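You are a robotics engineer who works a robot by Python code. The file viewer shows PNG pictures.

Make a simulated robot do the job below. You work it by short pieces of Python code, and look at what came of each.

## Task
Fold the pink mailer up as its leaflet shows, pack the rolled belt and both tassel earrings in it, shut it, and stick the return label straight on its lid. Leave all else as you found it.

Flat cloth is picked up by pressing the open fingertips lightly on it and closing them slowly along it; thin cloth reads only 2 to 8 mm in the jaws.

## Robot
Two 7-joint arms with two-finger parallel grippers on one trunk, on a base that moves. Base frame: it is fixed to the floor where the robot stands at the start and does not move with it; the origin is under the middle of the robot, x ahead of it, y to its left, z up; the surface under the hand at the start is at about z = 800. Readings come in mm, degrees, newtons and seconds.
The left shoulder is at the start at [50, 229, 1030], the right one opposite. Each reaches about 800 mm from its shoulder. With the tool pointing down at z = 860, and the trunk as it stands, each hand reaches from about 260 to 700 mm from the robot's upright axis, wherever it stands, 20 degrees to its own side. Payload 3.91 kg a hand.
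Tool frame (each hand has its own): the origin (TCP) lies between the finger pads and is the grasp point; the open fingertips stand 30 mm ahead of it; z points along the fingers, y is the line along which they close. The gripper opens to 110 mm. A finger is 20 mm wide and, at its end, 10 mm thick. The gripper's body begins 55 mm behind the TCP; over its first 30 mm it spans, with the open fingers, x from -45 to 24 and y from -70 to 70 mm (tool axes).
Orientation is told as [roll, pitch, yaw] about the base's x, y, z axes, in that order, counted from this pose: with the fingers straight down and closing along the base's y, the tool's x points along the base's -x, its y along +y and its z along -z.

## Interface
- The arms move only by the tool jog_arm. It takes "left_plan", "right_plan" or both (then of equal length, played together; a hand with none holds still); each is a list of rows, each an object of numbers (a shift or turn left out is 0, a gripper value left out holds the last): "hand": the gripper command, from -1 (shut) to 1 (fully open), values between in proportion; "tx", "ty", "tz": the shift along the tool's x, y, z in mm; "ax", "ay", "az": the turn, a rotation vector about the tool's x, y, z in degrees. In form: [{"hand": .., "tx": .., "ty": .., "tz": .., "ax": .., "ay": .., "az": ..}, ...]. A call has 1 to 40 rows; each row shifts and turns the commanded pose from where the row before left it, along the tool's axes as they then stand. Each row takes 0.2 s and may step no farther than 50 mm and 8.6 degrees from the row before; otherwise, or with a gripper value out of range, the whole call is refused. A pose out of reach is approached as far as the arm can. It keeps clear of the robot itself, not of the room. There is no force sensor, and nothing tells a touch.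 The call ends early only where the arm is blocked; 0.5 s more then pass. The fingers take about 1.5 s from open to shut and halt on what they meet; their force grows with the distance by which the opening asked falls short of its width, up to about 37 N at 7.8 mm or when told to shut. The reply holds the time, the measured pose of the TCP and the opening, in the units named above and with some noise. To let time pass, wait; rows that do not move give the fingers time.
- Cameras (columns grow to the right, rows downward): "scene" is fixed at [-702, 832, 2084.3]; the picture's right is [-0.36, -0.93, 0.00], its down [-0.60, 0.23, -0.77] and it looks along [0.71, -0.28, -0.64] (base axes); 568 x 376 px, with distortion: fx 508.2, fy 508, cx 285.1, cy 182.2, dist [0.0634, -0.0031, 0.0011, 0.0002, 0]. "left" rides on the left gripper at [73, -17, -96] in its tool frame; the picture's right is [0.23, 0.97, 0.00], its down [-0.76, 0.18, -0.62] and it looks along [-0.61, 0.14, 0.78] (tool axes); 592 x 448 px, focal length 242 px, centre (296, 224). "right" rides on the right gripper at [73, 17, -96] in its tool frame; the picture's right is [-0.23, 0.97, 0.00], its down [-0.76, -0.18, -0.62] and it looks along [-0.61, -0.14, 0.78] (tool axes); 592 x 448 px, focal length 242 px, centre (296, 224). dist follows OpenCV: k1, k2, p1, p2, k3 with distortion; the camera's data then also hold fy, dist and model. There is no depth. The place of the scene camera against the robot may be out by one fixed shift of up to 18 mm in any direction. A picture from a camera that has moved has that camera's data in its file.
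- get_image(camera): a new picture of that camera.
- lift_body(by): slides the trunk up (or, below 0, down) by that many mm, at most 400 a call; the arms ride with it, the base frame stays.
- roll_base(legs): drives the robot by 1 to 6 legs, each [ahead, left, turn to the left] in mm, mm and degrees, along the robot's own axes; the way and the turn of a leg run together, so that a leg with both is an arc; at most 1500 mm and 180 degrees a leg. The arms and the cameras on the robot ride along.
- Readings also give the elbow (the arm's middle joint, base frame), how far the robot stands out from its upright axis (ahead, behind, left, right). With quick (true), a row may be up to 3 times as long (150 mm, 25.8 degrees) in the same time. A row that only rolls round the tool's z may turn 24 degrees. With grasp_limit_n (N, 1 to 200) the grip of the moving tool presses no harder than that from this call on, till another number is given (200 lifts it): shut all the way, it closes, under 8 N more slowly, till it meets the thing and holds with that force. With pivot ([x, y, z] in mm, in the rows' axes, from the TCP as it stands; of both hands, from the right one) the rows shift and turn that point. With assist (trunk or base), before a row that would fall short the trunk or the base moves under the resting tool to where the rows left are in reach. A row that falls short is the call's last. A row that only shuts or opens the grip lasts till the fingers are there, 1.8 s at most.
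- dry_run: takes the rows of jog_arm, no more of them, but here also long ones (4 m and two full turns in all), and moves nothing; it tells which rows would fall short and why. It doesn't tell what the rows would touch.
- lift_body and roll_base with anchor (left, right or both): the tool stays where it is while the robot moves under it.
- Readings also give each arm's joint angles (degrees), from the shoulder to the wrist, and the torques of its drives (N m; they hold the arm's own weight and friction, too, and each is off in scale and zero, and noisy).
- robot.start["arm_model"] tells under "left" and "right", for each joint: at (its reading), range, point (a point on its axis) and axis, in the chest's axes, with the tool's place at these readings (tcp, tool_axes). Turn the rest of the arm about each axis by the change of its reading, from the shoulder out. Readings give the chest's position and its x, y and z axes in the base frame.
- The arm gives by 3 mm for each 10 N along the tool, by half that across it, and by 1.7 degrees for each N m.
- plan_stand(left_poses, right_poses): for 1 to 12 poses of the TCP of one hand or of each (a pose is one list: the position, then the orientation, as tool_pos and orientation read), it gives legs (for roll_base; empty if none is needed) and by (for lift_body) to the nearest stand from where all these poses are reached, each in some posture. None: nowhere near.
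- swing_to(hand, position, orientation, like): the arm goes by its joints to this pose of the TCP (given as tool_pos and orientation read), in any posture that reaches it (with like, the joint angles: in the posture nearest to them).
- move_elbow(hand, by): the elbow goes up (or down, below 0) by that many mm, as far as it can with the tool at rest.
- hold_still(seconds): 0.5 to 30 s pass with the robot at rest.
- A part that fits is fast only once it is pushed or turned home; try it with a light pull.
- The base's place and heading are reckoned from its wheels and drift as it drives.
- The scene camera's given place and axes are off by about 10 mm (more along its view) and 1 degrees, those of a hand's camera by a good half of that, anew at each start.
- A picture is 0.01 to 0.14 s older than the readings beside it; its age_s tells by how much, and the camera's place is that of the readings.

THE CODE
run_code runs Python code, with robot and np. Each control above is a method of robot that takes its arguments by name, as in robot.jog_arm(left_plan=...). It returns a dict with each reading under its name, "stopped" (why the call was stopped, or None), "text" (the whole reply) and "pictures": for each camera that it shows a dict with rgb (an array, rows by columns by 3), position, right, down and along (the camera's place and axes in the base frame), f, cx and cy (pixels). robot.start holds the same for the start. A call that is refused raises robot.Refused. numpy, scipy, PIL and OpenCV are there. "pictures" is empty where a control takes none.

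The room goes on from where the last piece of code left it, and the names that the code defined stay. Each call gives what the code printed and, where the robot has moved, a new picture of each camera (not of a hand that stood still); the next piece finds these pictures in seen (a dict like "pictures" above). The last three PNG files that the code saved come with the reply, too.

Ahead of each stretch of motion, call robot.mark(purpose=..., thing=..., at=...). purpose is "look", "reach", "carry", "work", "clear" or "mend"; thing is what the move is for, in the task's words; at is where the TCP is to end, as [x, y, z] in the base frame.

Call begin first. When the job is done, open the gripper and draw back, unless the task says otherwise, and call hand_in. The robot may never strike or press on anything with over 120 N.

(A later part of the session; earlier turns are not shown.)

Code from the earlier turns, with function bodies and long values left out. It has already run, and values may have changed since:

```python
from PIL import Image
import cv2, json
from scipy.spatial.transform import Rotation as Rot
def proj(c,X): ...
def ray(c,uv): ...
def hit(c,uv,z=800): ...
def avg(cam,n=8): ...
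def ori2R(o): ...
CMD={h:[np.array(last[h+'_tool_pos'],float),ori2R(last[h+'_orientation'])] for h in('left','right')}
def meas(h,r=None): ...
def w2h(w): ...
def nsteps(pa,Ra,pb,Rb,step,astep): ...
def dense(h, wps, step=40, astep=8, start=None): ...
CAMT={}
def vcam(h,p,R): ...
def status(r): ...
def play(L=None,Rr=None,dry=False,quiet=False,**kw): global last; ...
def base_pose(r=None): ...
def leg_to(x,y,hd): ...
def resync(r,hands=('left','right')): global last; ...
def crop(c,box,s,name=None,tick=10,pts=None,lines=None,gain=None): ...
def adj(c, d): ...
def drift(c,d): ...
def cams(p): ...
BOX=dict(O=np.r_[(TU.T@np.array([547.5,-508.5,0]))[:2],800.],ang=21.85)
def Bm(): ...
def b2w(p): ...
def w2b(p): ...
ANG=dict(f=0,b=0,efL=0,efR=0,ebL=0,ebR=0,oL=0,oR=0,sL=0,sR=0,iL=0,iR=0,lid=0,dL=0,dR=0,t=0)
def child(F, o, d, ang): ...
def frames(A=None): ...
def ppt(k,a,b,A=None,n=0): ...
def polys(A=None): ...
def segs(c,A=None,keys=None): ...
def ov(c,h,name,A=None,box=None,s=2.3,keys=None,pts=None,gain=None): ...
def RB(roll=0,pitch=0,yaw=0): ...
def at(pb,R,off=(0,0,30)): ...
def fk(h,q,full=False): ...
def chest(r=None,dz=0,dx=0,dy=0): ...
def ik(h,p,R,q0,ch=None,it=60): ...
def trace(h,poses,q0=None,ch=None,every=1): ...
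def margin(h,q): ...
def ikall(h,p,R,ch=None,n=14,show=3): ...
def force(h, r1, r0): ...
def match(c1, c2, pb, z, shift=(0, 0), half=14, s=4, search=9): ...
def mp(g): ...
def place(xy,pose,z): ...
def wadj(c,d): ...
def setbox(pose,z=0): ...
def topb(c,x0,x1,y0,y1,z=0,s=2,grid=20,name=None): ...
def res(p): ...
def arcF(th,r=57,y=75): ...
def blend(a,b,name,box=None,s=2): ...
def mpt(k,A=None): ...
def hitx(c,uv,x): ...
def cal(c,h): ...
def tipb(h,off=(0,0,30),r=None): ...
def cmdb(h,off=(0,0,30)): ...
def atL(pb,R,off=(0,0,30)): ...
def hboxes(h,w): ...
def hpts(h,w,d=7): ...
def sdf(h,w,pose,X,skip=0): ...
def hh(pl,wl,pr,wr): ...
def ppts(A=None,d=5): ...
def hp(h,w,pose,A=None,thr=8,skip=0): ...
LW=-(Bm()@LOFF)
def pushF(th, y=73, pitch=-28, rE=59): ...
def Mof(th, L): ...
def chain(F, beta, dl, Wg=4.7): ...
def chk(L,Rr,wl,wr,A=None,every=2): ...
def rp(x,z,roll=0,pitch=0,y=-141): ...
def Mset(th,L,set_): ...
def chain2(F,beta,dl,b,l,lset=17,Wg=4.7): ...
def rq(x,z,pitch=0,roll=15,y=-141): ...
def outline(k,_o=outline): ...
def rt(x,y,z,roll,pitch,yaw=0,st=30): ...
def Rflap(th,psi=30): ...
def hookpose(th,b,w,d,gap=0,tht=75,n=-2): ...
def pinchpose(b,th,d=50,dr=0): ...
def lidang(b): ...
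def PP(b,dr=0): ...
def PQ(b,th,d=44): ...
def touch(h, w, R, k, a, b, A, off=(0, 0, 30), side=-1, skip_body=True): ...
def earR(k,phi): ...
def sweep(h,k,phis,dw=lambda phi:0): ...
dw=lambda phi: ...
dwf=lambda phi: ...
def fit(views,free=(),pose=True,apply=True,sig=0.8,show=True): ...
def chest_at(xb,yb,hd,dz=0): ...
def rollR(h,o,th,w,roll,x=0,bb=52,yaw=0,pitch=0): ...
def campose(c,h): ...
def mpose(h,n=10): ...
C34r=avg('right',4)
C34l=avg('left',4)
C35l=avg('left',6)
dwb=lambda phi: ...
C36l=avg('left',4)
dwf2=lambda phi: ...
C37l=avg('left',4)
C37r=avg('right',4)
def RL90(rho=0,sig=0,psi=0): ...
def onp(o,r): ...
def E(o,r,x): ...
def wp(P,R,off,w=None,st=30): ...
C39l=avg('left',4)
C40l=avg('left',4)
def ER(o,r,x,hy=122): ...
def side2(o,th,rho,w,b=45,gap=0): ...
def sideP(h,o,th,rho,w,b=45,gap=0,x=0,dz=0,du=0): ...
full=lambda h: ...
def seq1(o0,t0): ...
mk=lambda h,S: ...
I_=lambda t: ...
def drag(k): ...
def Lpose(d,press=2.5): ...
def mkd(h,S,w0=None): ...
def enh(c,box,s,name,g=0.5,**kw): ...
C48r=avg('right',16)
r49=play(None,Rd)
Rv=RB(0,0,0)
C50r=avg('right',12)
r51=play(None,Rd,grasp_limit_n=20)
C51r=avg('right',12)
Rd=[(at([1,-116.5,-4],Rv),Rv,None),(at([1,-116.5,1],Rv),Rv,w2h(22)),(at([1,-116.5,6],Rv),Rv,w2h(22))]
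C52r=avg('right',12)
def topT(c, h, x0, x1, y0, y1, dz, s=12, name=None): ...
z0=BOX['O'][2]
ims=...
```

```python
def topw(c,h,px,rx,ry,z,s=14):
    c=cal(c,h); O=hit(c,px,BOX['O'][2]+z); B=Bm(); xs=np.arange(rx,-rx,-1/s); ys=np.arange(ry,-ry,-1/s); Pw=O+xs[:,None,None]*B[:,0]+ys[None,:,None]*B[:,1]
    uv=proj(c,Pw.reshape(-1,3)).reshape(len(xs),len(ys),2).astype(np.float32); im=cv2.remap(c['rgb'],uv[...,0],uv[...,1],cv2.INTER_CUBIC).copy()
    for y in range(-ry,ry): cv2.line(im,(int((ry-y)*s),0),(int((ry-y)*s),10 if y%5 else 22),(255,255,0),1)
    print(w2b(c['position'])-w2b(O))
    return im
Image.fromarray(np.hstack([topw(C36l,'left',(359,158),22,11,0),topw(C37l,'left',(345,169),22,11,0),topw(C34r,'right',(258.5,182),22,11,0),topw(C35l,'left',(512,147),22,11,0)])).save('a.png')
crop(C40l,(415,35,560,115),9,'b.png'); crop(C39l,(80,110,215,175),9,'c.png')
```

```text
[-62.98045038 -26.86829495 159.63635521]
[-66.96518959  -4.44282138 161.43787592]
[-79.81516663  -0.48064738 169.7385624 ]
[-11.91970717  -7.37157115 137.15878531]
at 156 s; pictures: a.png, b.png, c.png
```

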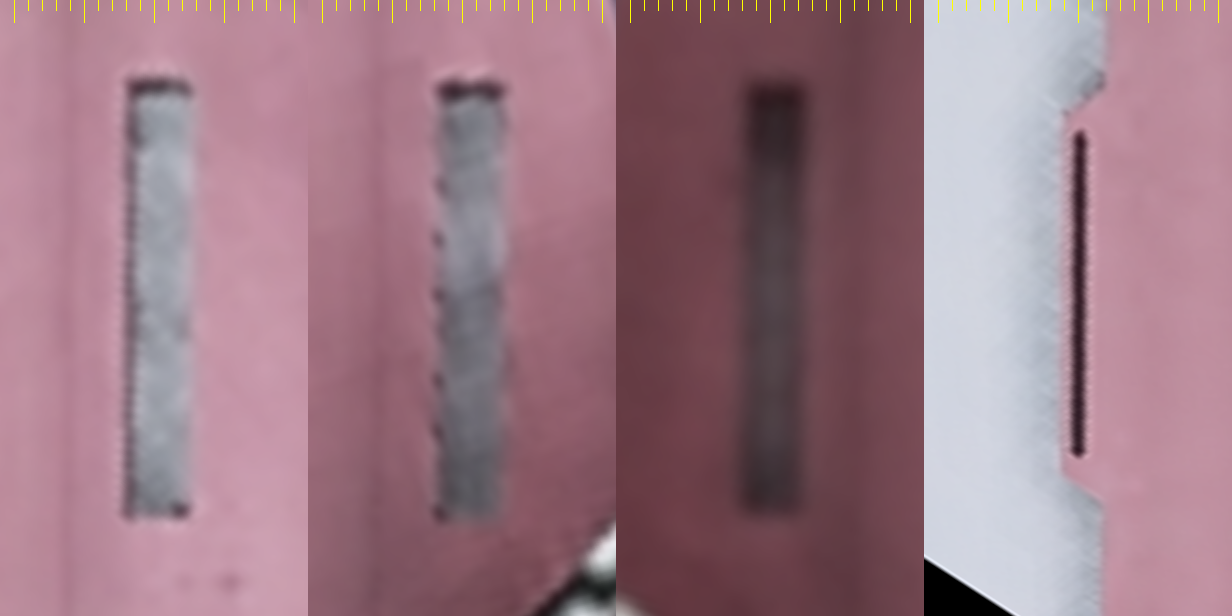

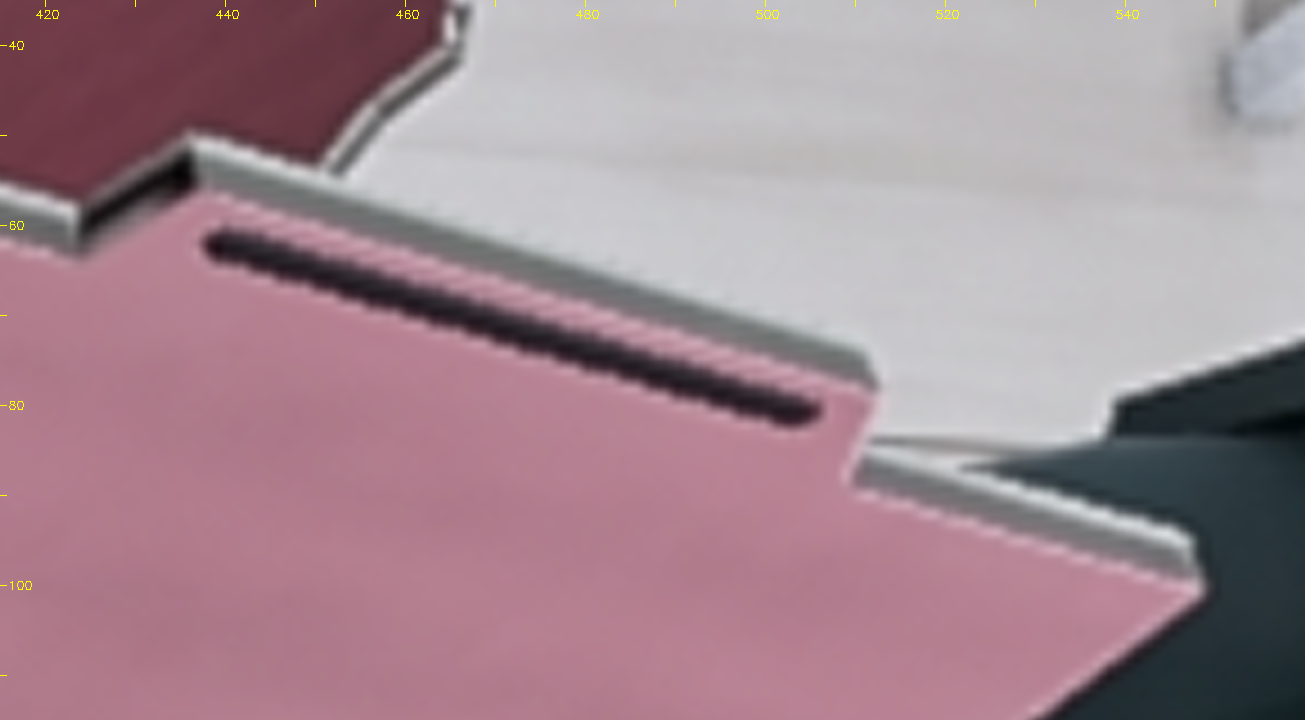

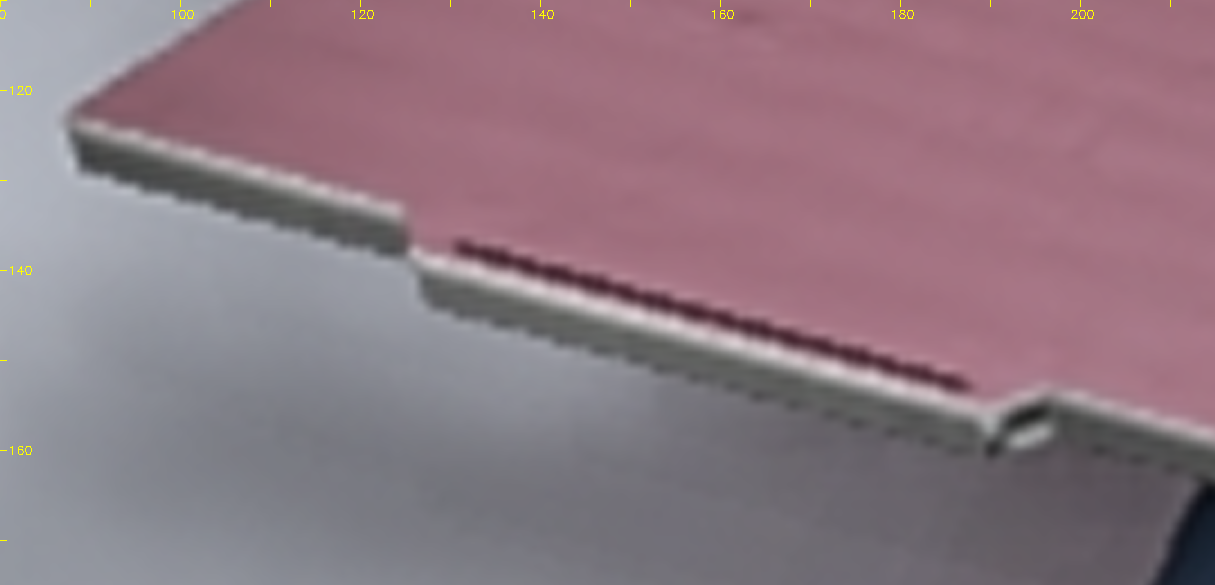

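```python
rows=[(22,-116.3,22,0),(21,-116.3,10,0),(18,-116.3,0,0),(13,-116.3,0,0),(7,-116.3,0,0),(2,-116.3,0,0),(-2,-117.5,0,-2.3),(-5,-118.9,0,-4.7),(-8,-120.3,0,-7),(-10,-120.6,0,-7)]
Rd=[(at([2,y,z],RB(rl,0,0)),RB(rl,0,0),w2h(w)) for z,y,w,rl in rows]
robot.mark(purpose='work',thing='press the right inner wall out against the ears',at=Rd[-1][0].tolist())
r53=play(None,Rd,grasp_limit_n=22)
C53r=avg('right',12)
print(campose(C53r,'right')[0]-CMD['right'][0],force('right',r53,r49),tipb('right'))
crop(C53r,(180,0,400,280),4,'r2.png',gain=1.5); Image.fromarray(np.hstack([topT(C,'right',-80,10,-6,18,z0-1) for C in(C51r,C53r)])).save('a.png')
```

```text
left pos [ 627.  -166.1  893.7] ori [-0.9, 0.3, 101.9] w 19.8 | err [ 2.1 -0.8 10.1] [-0.1 -0.9 -0.2] q [100, 33, -116, 102, 94, -68, 158]
right pos [ 677.5 -388.3  840.8] ori [-4.1, -0.7, 11.9] w 12.3 | err [ 1.9  1.5 17.6] [ 3.  -0.1  0.2] q [65, 26, -80, 93, -114, 94, -116]
t 158.1 stopped None chest [207.5, -377.3, 1150.4]
[ 1.82976223 -1.55577537 18.57747539] (array([  1.9,   8.7, -31.7]), array([-11.63,  -3.78,  -8.87,  -2.23,  -0.16,  -0.9 ,   0.  ])) [   4.5362079  -117.98316406    7.4934192 ]
at 158 s; pictures: scene, right, r2.png, a.png
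```

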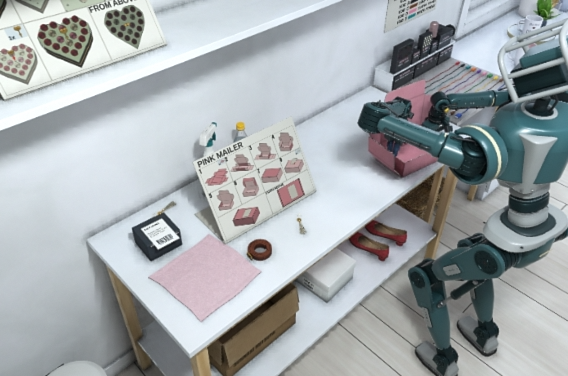

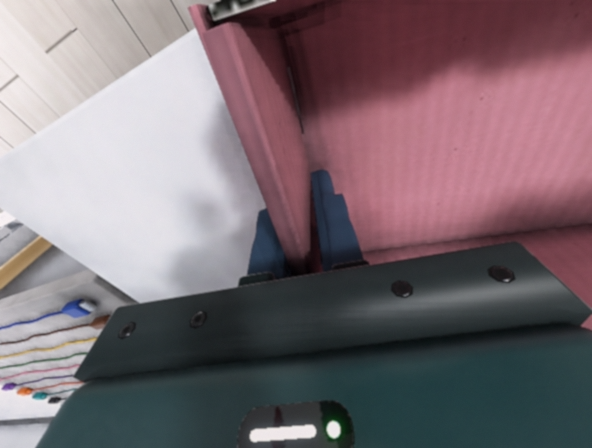

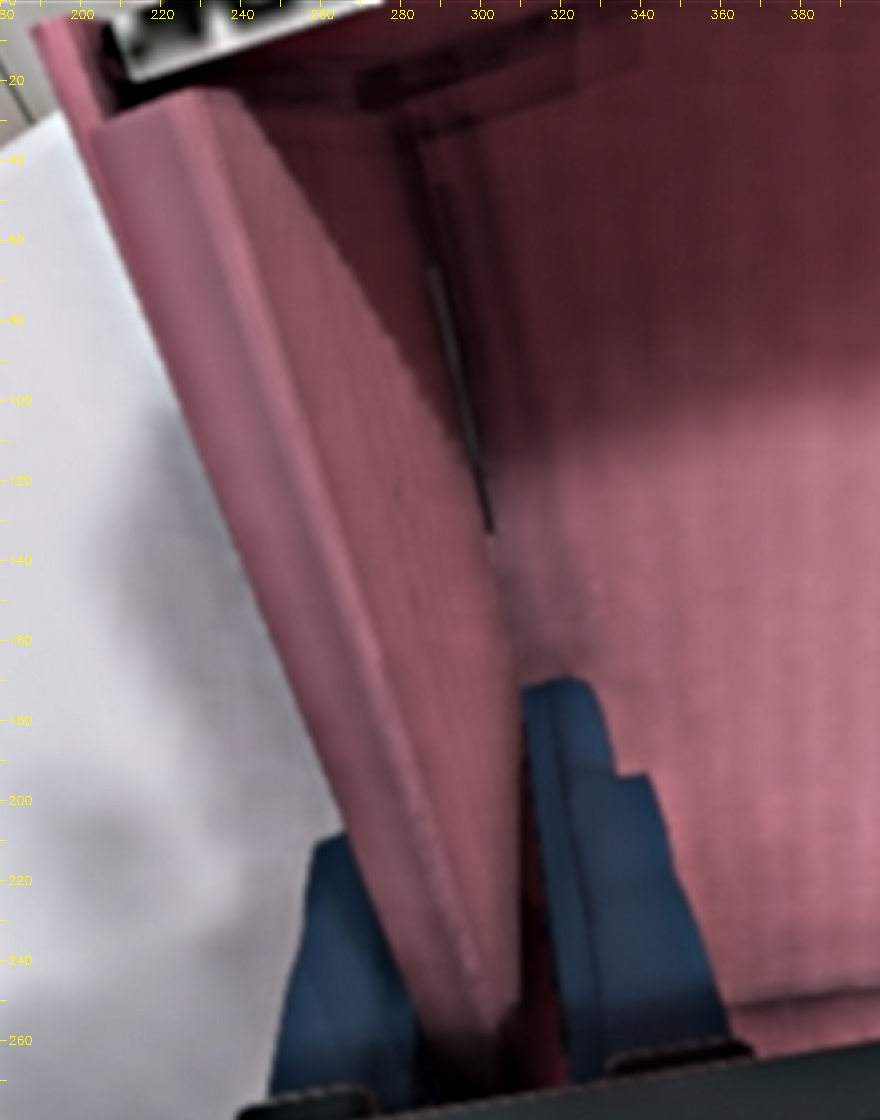

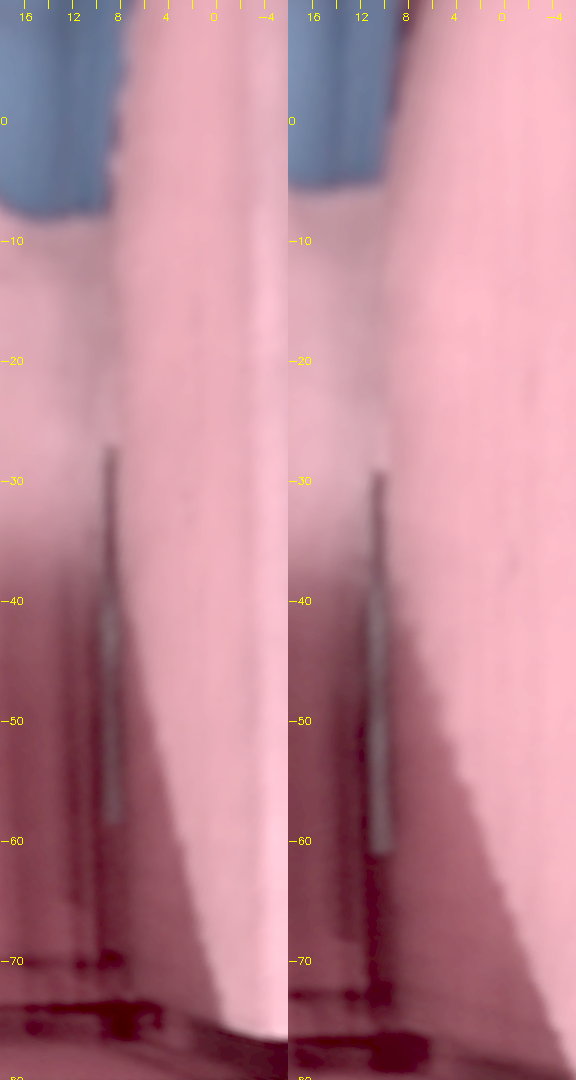

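```python
def toolpx(c,h,pts):
    p,R=campose(c,h); return proj(cal(c,h),np.array(pts)@R.T+p+(LW if h=='left' else 0))
ims=[]
for C,w,nm in[(C48r,8.9,'48'),(C50r,9.1,'50'),(C51r,9.1,'51')]:
    p,R=campose(C,'right'); zt_=w2b(p+R@[0,0,30])[2]
    pts=toolpx(C,'right',[(10,s*w/2,30-(z-zt_)) for z in(60,65,70,75,80) for s in(1,-1)])
    print(nm,round(zt_,1),pts.round(1).tolist())
    ims.append(enh(C,(265,190,335,285),6,None,g=0.6,pts=pts))
Image.fromarray(np.hstack(ims)).save('a.png')
```

```text
48 10.5 [[311.8, 226.9], [290.6, 231.0], [312.6, 235.0], [290.6, 239.1], [313.5, 243.7], [290.6, 247.9], [314.5, 253.2], [290.5, 257.5], [315.6, 263.6], [290.5, 268.0]]
50 14.6 [[311.4, 220.8], [290.4, 224.9], [312.2, 228.3], [290.4, 232.5], [313.0, 236.4], [290.3, 240.7], [314.0, 245.3], [290.3, 249.7], [315.0, 255.0], [290.3, 259.4]]
51 3.0 [[313.3, 239.2], [290.3, 243.5], [314.3, 248.3], [290.3, 252.7], [315.4, 258.2], [290.2, 262.7], [316.5, 269.1], [290.2, 273.6], [317.8, 281.2], [290.1, 285.7]]
at 158 s; pictures: a.png
```

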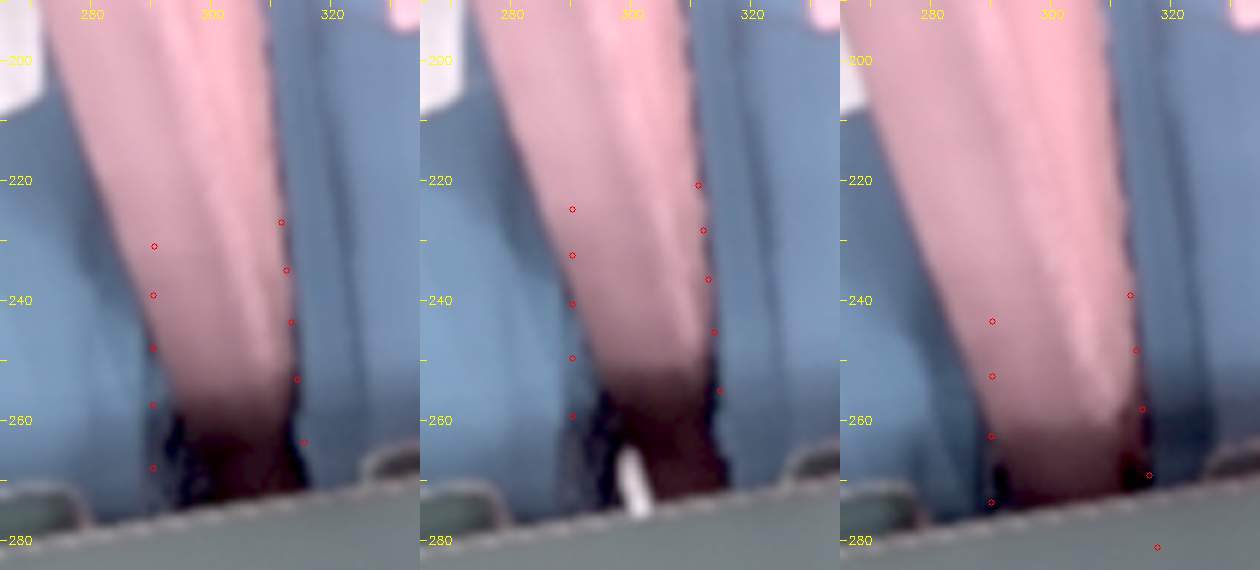

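```python
c=cal(C53r,'right'); p,R=campose(C53r,'right'); o_=R.T@(c['position']-p); print(o_)
for px in[(120,305),(300,276),(515,243),(75,380),(590,320),(345,262),(262,273)]:
    d=R.T@ray(c,px); print(px,[ (o_+d*(x-o_[0])/d[0]).round(1).tolist() for x in(24,12)])
c=cal(C37l,'left'); p,R=campose(C37r,'right'); L_=[]
for cc,e in hboxes('right',110)[:7]:
    V=np.array([[sx,sy,sz] for sx in(-1,1) for sy in(-1,1) for sz in(-1,1)])*e+cc; U=proj(c,V@R.T+p)
    L_+=[(U[i],U[j]) for i in range(8) for j in range(i) if bin(i^j).count('1')==1]
a=crop(C37l,(0,90,240,290),4,None,lines=L_); b=enh(C37l,(0,90,240,290),4,None); Image.fromarray(np.vstack([a,b])).save('a.png')
c=cal(C34r,'right'); p,R=campose(C34l,'left'); p=p+LW; L_=[]
for cc,e in hboxes('left',110)[:7]:
    V=np.array([[sx,sy,sz] for sx in(-1,1) for sy in(-1,1) for sz in(-1,1)])*e+cc; U=proj(c,V@R.T+p)
    L_+=[(U[i],U[j]) for i in range(8) for j in range(i) if bin(i^j).count('1')==1]
crop(C34r,(360,100,592,300),4,'b.png',lines=L_)
```

```text
[ 72.23637955  11.56613002 -96.14705382]
(120, 305) [[24.0, -51.6, -55.0], [12.0, -67.3, -44.8]]
(300, 276) [[24.0, 1.7, -55.5], [12.0, -0.8, -45.4]]
(515, 243) [[24.0, 51.8, -56.4], [12.0, 61.8, -46.5]]
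(75, 380) [[24.0, -51.0, -74.3], [12.0, -66.5, -68.9]]
(590, 320) [[24.0, 50.9, -75.1], [12.0, 60.7, -69.8]]
(345, 262) [[24.0, 13.7, -53.4], [12.0, 14.2, -42.8]]
(262, 273) [[24.0, -8.9, -52.3], [12.0, -14.0, -41.3]]
at 158 s; pictures: a.png, b.png
```

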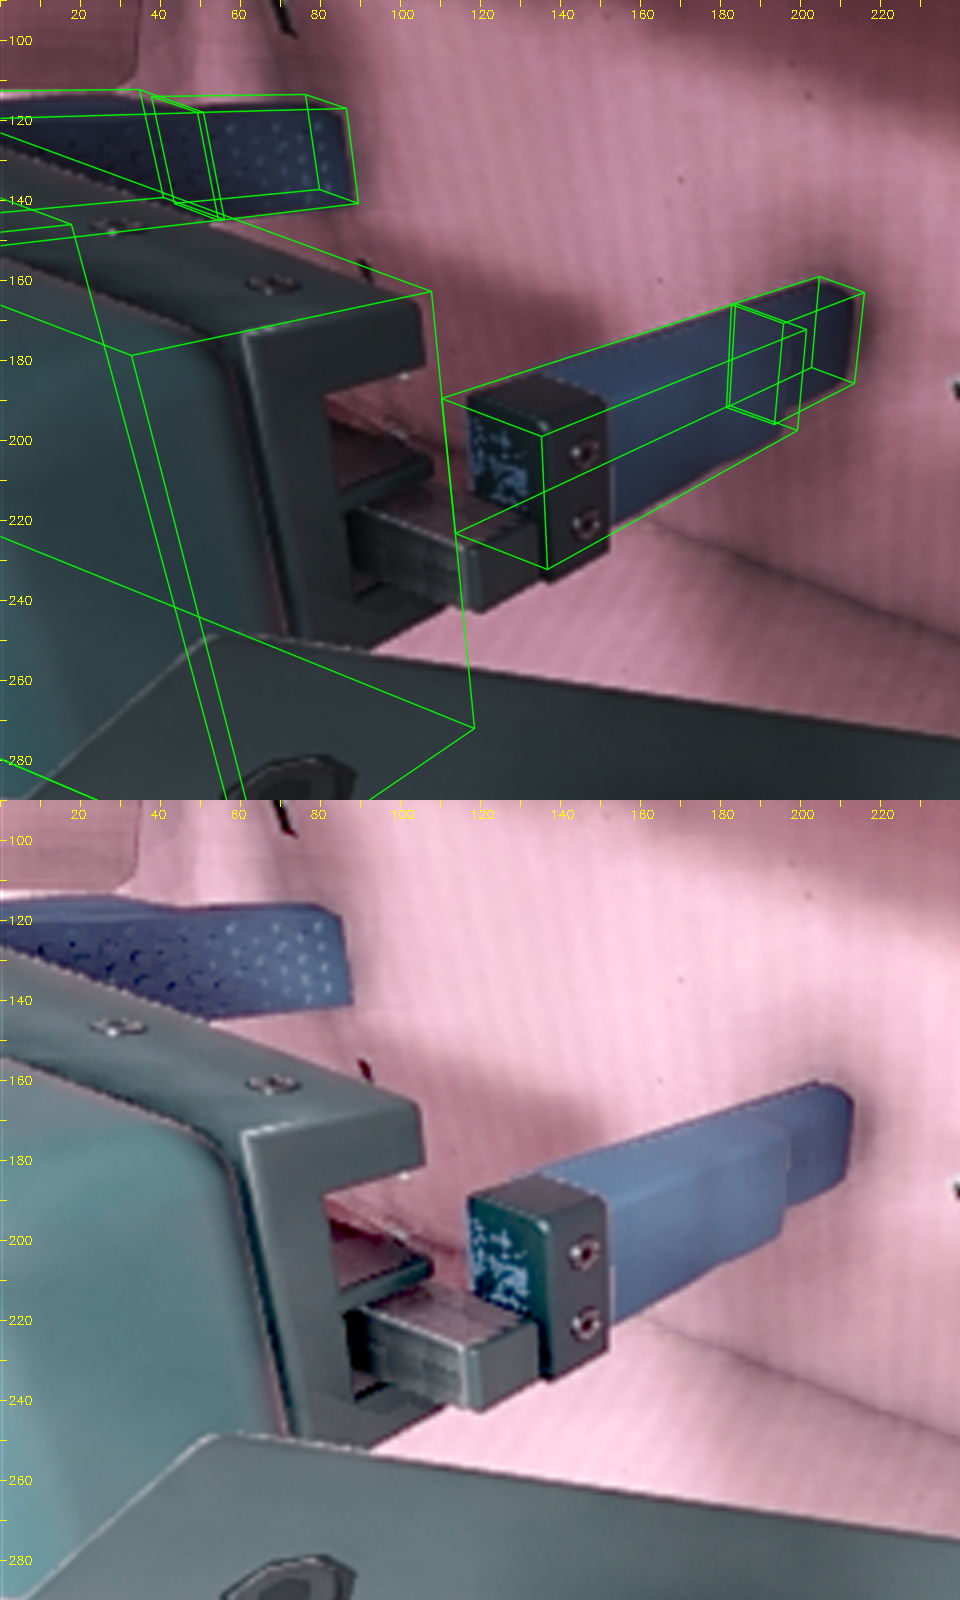

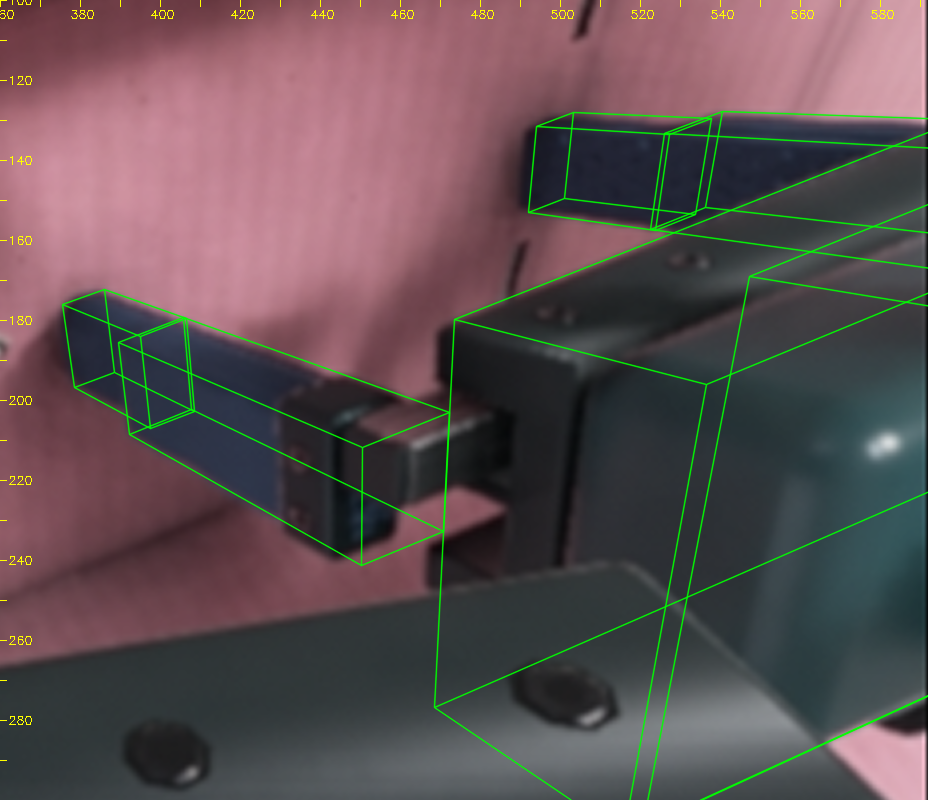

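```python
p,R=campose(C53r,'right'); print('inner pad now',w2b(p+R@[0,6.15,30]).round(1),'earlier',[w2b(campose(C,'right')[0]+campose(C,'right')[1]@[0,4.5,30]).round(1).tolist() for C in(C48r,C50r,C51r)])
pf=fit([(C53r,'right',{'sRF1':(289,66),'sRF2':(303,133),('oR',-76.7,73,-2):(188,7),('line',('b',-100,0),('b',100,0)):[(380,250),(585,225)]})],apply=False)
def RP(roll,pitch): return Bm()@Rot.from_euler('yx',[pitch,roll],degrees=True).as_matrix()@ori2R([0,0,0])
def palm(h,pitch,roll,ze,ypad,xt,w):
    s=1 if h=='left' else -1; R=RP(s*roll,pitch); off=np.array([10,-s*w/2,30]); Rb=Bm().T@R
    e=np.array([24,0,-55]); d=Rb@(e-off); d=d+Rb[:,1]*((s*4-d[1])/Rb[1,1])   # body edge where it crosses the wall's top
    return ((atL if h=='left' else at)([xt,s*ypad,ze-d[2]],R,off),R)
A={'f':90,'b':91,'oR':89,'sR':90,'iR':90}
for ze in(84,73):
    q_=palm('right',-29,4,ze,110.5,22,20); print(w2b(q_[0]+q_[1]@[10,10,30]).round(1),hp('right',20,q_,A,14),hh(meas('left'),20,q_,20))
trace('right',[q_])
```

```text
inner pad now [   3.9 -115.     8. ] earlier [[0.5, -114.8, 10.5], [3.2, -114.6, 14.6], [2.9, -113.9, 3.0]]
pose [-2.  -1.7  0.6] +- [1.4 1.3 0.4] {} cam [[0.0, 0.0, -0.0]]
res [ 0.   0.  -0.  -1.1  2.2  0.2  0.5  0.3 -0.5 -0.1  0.6 -0.  -0.   0. ]
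[  22.  -110.5   16. ] {'efR': (9.7, 1), 'ebR': (6.3, 0), 'oR': (5.9, 3), 'sR': (6.1, 1), 'iR': (0.3, 0)} (70.3, 5)
[  22.  -110.5    5. ] {'base': (6.0, 0), 'f': (7.0, 7), 'efR': (6.7, 4), 'ebR': (6.4, 0), 'oR': (1.1, 4), 'sR': (-0.9, 4), 'iR': (-0.1, 4), 'table': np.float64(6.3)} (71.6, 5)
0 [  80   31 -106  109 -136   75  -92] err 0.0 elbow [-140. -386.  292.]
at 158 s; pictures: none, as the robot has not moved
```

```python
print(CAMT['right']['position'],CAMT['left']['position'])
Ra_=RP(-5,-3); off=np.array([10,10,30])
q1=palm('right',-29,4,84,110.5,22,20)
W=[(at([3,-119,2],RB(-5,0,0)),RB(-5,0,0),12,15),(at([-4,-110.5,12],Ra_,off),Ra_,20,15),(q1[0],q1[1],20,15)]
Rd=dense('right',W)
for w in Rd: print(w2b(w[0]+w[1]@[10,10,30]).round(1),hp('right',20,w[:2],A,8))
robot.mark(purpose='work',thing='press the top of the right inner wall down',at=Rd[-1][0].tolist())
r54=play(None,Rd)
C54r=avg('right',12); ANG.update(A)
ov(C54r,'right','r.png'); crop(C54r,(220,100,400,280),6,'r2.png',gain=1.3)
```

```text
[ 73.  17. -96.] [ 73. -17. -96.]
[  -7.  -109.     1.1] {'base': (1.4, 0), 'efR': (7.6, 3), 'ebR': (7.4, 3), 'oR': (2.1, 3), 'sR': (3.0, 3), 'iR': (1.5, 0), 'table': np.float64(2.3)}
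[  -4.  -110.5   12. ] {'efR': (6.3, 0), 'ebR': (6.3, 0), 'oR': (4.6, 3), 'sR': (5.4, 3), 'iR': (0.1, 0)}
[   2.5 -110.5   12.4] {'ebR': (6.2, 0), 'oR': (4.9, 3), 'sR': (5.8, 3), 'iR': (0.0, 0)}
[   9.  -110.6   13.2] {'ebR': (6.3, 0), 'oR': (5.2, 3), 'sR': (6.1, 3), 'iR': (0.4, 0)}
[  15.5 -110.5   14.4] {'ebR': (6.3, 0), 'oR': (5.5, 3), 'sR': (6.4, 3), 'iR': (0.3, 0)}
[  22.  -110.5   16. ] {'ebR': (6.3, 0), 'oR': (5.9, 3), 'sR': (6.1, 1), 'iR': (0.3, 0)}
left pos [ 627.3 -166.1  893.4] ori [-0.7, 0.4, 102.0] w 19.6 | err [ 2.4 -0.8  9.8] [-0.2 -0.8 -0.1] q [100, 33, -116, 102, 94, -68, 158]
right pos [ 689.7 -388.7  853.1] ori [-4.3, -29.0, 13.9] w 20.2 | err [-0.1 -0.4  2. ] [ 0.2 -0.   0.1] q [65, 33, -86, 111, -143, 85, -102]
t 159.7 stopped None chest [209.4, -374.9, 1150.7]
at 160 s; pictures: scene, right, r.png, r2.png
```

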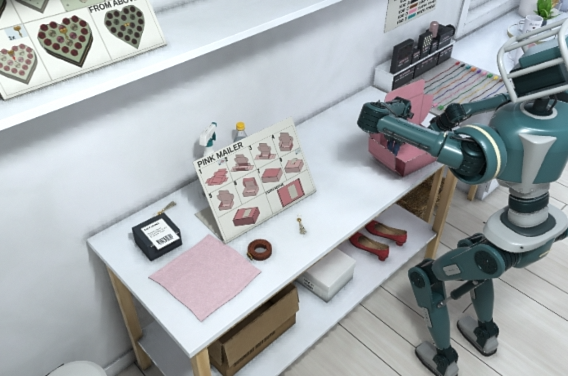

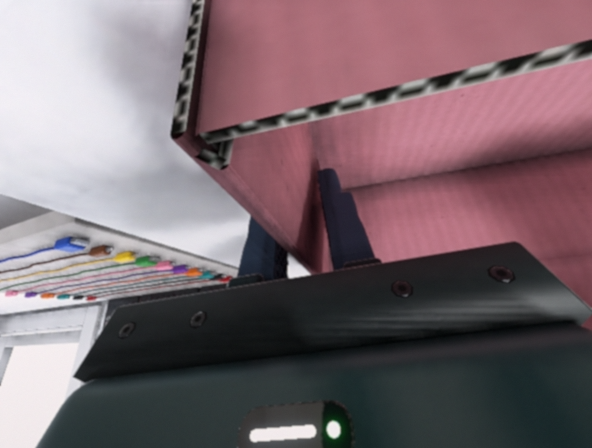

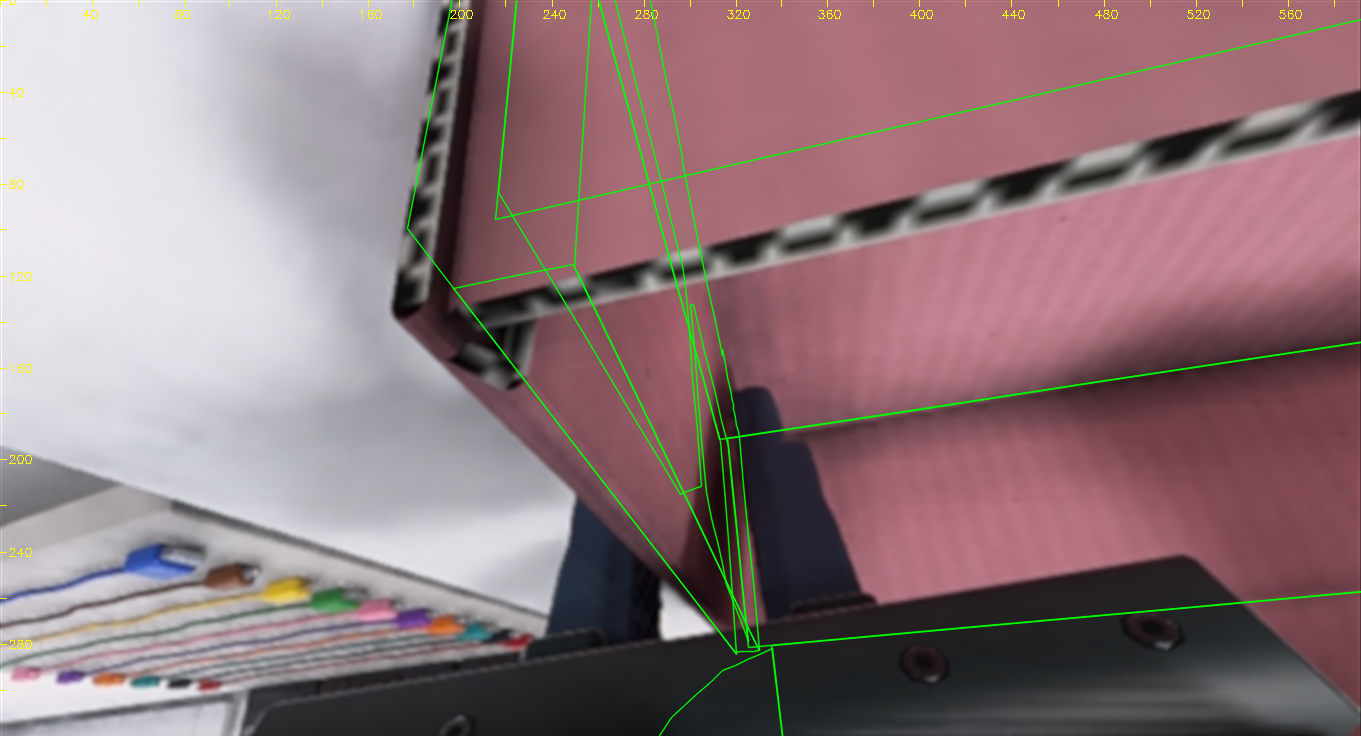

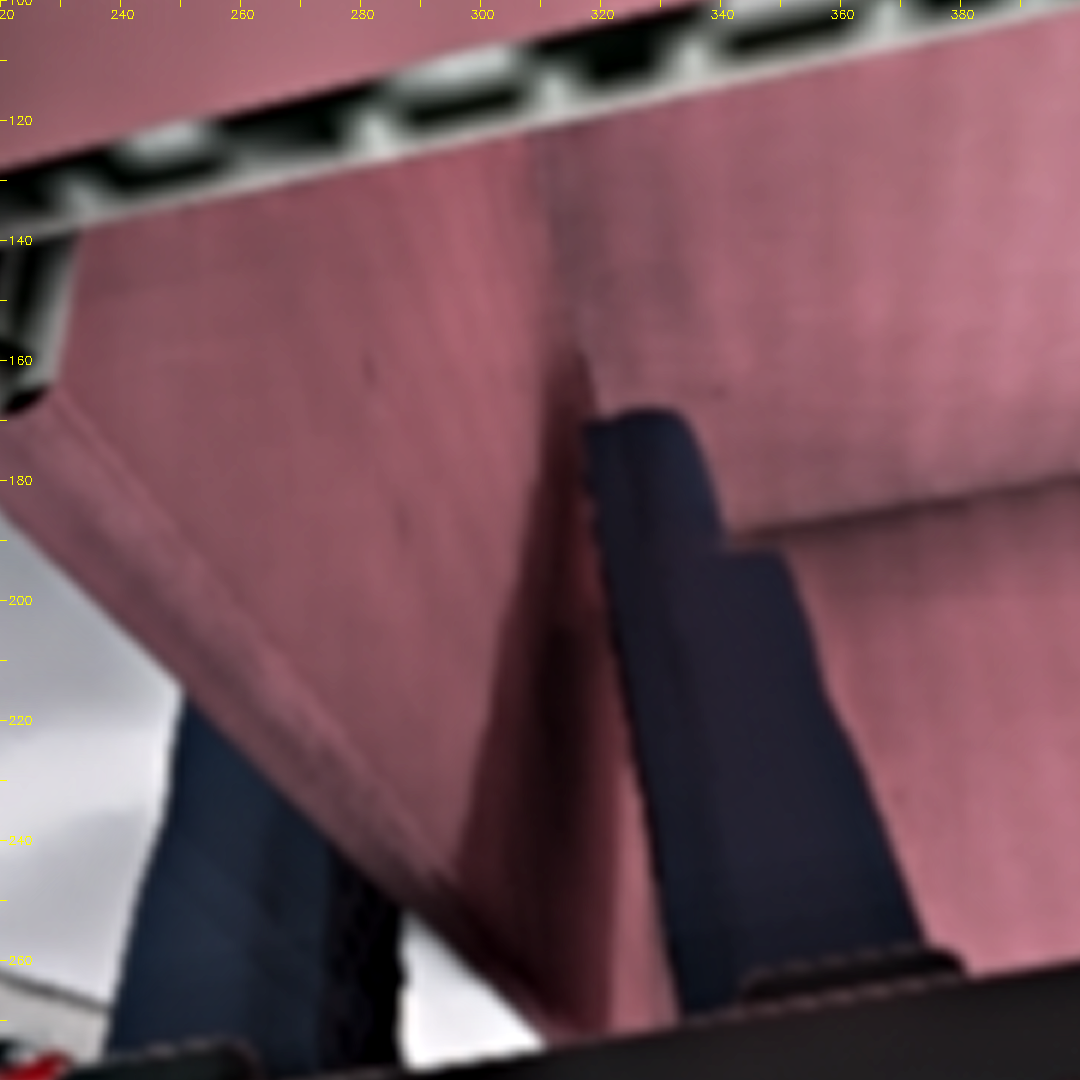

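```python
c=cal(C54r,'right'); o_=w2b(c['position']); print(o_)
def hx(c,px,X):
    o_=w2b(c['position']); d=Bm().T@ray(c,px); return o_+d*(X-o_[0])/d[0]
for X0 in(0,2,4):
    print(X0,[hx(c,px,X+X0).round(1).tolist() for px,X in[((176,136),-76.7),((197,157),-72.7),((222,168),-72.7),((229,165),-72.7),((233,138),-72.5),((210,142),-75.4),((590,57),-75.4),((590,40),-77.4)]])
crop(C54r,(160,100,260,190),10,'r2.png')
```

```text
[ -93.95896447 -103.78379274   97.39135032]
0 [[-76.7, -119.0, 78.5], [-72.7, -119.1, 78.1], [-72.7, -115.7, 80.4], [-72.7, -114.9, 80.1], [-72.5, -114.7, 76.1], [-75.4, -115.8, 78.9], [-75.4, -80.8, 77.9], [-77.4, -82.5, 78.2]]
2 [[-74.7, -120.7, 76.3], [-70.7, -120.5, 76.3], [-70.7, -116.8, 78.8], [-70.7, -115.9, 78.5], [-70.5, -115.7, 74.1], [-73.4, -117.1, 76.9], [-73.4, -78.3, 75.8], [-75.4, -79.9, 75.9]]
4 [[-72.7, -122.5, 74.1], [-68.7, -122.0, 74.5], [-68.7, -118.0, 77.2], [-68.7, -117.0, 76.9], [-68.5, -116.7, 72.1], [-71.4, -118.4, 74.9], [-71.4, -75.8, 73.7], [-73.4, -77.3, 73.6]]
at 160 s; pictures: r2.png
```

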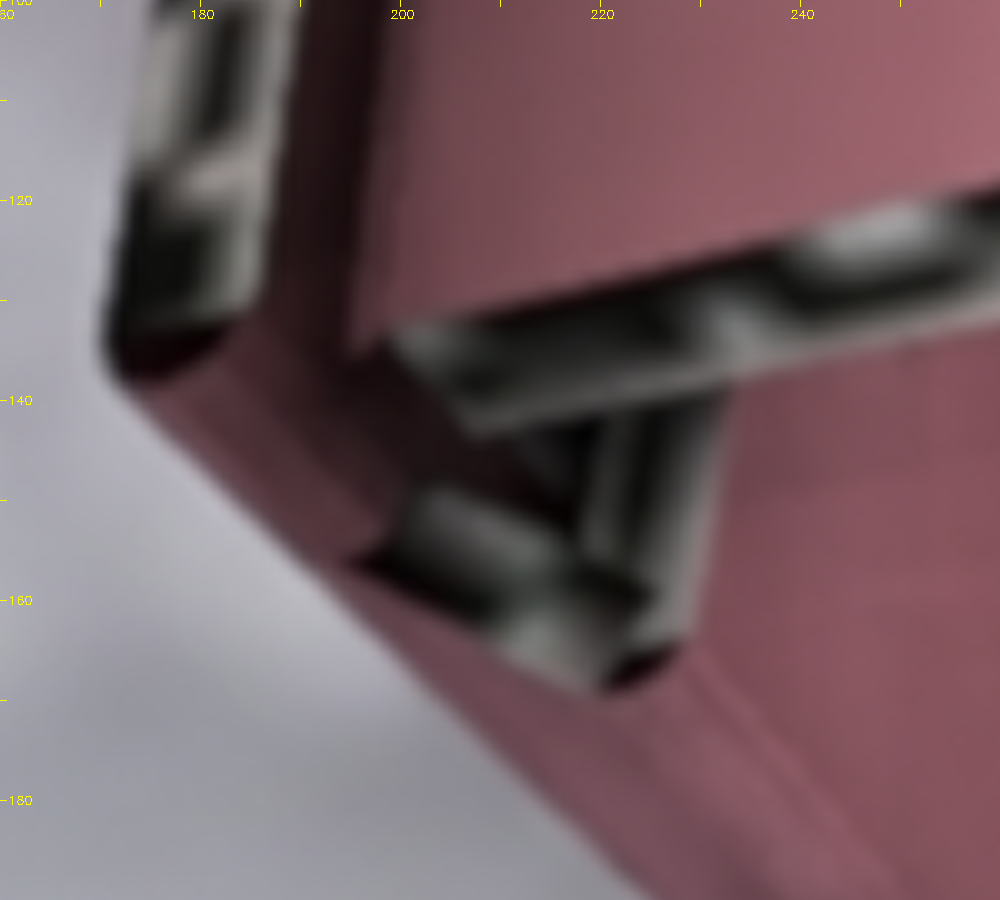

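```python
Rd=[(*palm('right',-29,4,ze,yp,xt,20),None) for ze,yp,xt in[(79,112,17),(73,113,15),(68,113.3,15),(64,113.3,15),(61,113.3,15)]]
robot.mark(purpose='work',thing='press the top of the right inner wall down',at=Rd[-1][0].tolist())
r55=play(None,Rd); print(r55['text'][-100:])
C55r=avg('right',12); print(campose(C55r,'right')[0]-CMD['right'][0],force('right',r55,r54),tipb('right',(10,10,30)),tipb('right',(24,0,-55)))
crop(C55r,(100,0,400,280),4,'r2.png')
```

```text
left pos [ 627.2 -166.1  893.5] ori [-0.9, 0.5, 102.0] w 19.6 | err [ 2.3 -0.8  9.9] [-0.3 -1.  -0.1] q [100, 33, -116, 102, 94, -68, 158]
right pos [ 684.  -389.8  838.6] ori [-4.3, -28.2, 13.8] w 19.6 | err [ 0.5  2.6 10.5] [0.1 0.8 0. ] q [63, 33, -87, 111, -144, 84, -102]
t 161.2 stopped None chest [209.0, -376.1, 1151.3]
6.1, 1151.3]
chest axes: [[0.9831, 0.1833, 0.0022], [-0.1833, 0.9831, 0.0], [-0.0022, -0.0004, 1.0]]
[ 0.04916569  1.26794101 10.3739922 ] (array([  1.4,   2.6, -19.3]), array([-7.87, -0.14, -5.88, -1.9 ,  1.39, -0.47, -0.02])) [  15.61223122 -110.69687793    3.46343074] [ -36.96466662 -116.24607232   72.20843968]
at 161 s; pictures: scene, right, r2.png
```

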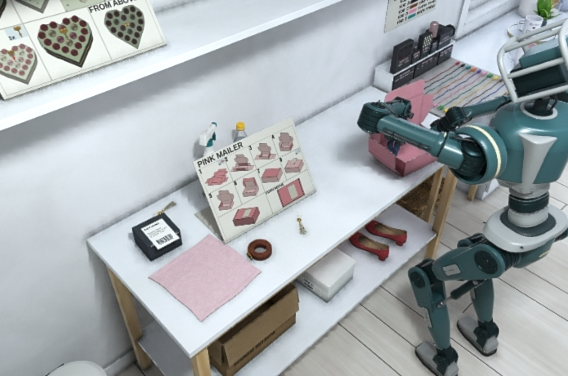

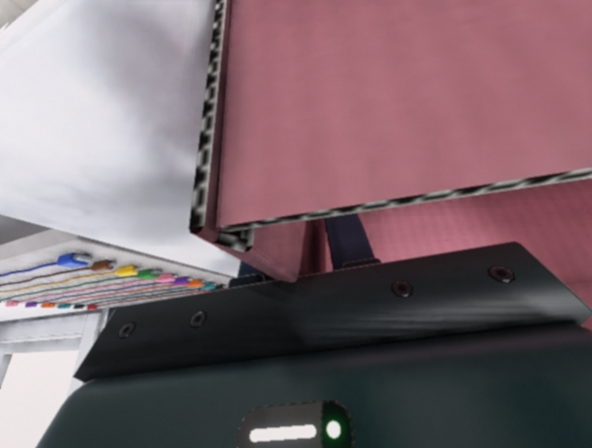

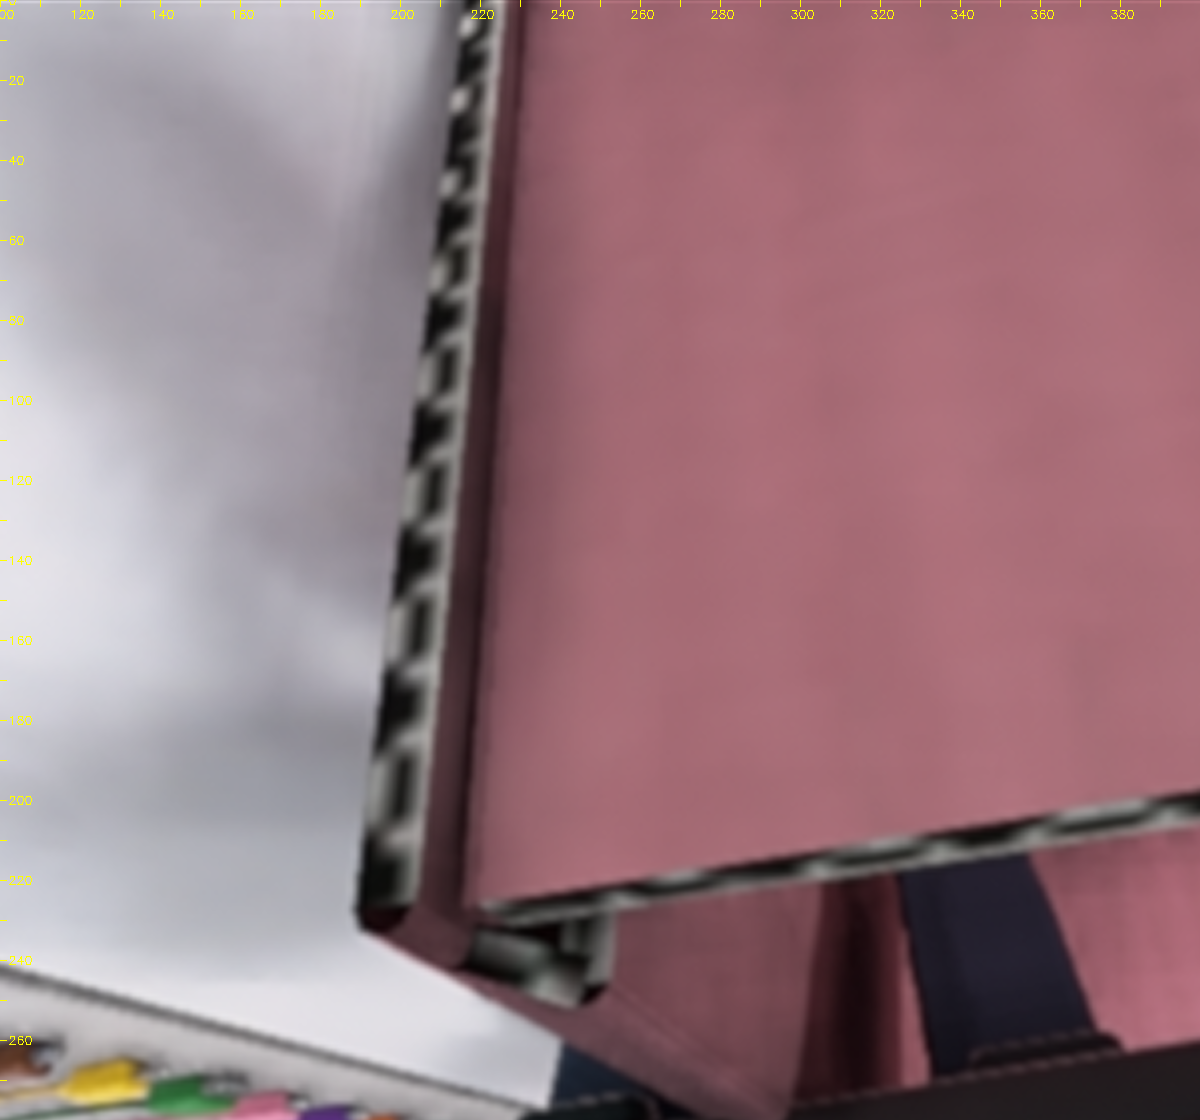

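```python
c4=cal(C54r,'right'); c5=cal(C55r,'right'); print(w2b(c4['position']),w2b(c5['position']))
def tri2(ca,ua,cb,ub):
    da,db=ray(ca,ua),ray(cb,ub); t=np.linalg.lstsq(np.c_[da,-db],cb['position']-ca['position'],rcond=None)[0]; A_=ca['position']+t[0]*da; B_=cb['position']+t[1]*db
    return w2b((A_+B_)/2).round(1),round(float(np.linalg.norm(A_-B_)),2)
for nm,ua,ub in[('outer top',(176,135),(195,229)),('front wall corner',(199,133),(219,226)),('strip start',(196,156),(215,242)),('ridge',(222,168),(245,251))]: print(nm,tri2(c4,ua,c5,ub))
p,R=campose(C55r,'right'); o_=R.T@(c5['position']-p)
for px in[(292,279),(283,280)]:
    d=R.T@ray(c5,px); t=o_+d*(24-o_[0])/d[0]; print('edge pt',t.round(1),w2b(p+R@t).round(1))
for X0 in(3,5,7): print(X0,[hx(c5,px,X+X0).round(1).tolist() for px,X in[((195,232),-76.7),((219,226),-77.4),((215,242),-72.7),((245,251),-72.7)]])
print('tip corners',[w2b(p+R@np.array([10,y,30])).round(1).tolist() for y in(10,-10,-18)])
enh(C55r,(180,200,340,300),8,'r2.png',g=0.7)
```

```text
[ -93.95896447 -103.78379274   97.39135032] [ -99.62127629 -105.06539736   84.76017829]
outer top (array([ -69.2, -125.7,   70.1]), 0.29)
front wall corner (array([ -68.4, -122.4,   69.7]), 0.11)
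strip start (array([ -65. , -124.9,   70.9]), 0.02)
ridge (array([ -62.7, -120.9,   72.4]), 0.74)
edge pt [ 24.   -0.4 -56. ] [ -38.2 -117.8   73.1]
edge pt [ 24.   -2.8 -55.9] [ -38.1 -120.2   73.1]
3 [[-73.7, -122.8, 72.7], [-74.4, -119.1, 72.6], [-69.7, -122.2, 72.8], [-69.7, -117.6, 74.7]]
5 [[-71.7, -124.2, 71.7], [-72.4, -120.2, 71.7], [-67.7, -123.3, 72.0], [-67.7, -118.5, 74.0]]
7 [[-69.7, -125.5, 70.8], [-70.4, -121.4, 70.7], [-65.7, -124.5, 71.2], [-65.7, -119.3, 73.3]]
tip corners [[14.9, -111.9, 3.3], [14.9, -131.9, 4.6], [14.9, -139.9, 5.2]]
at 161 s; pictures: r2.png
```

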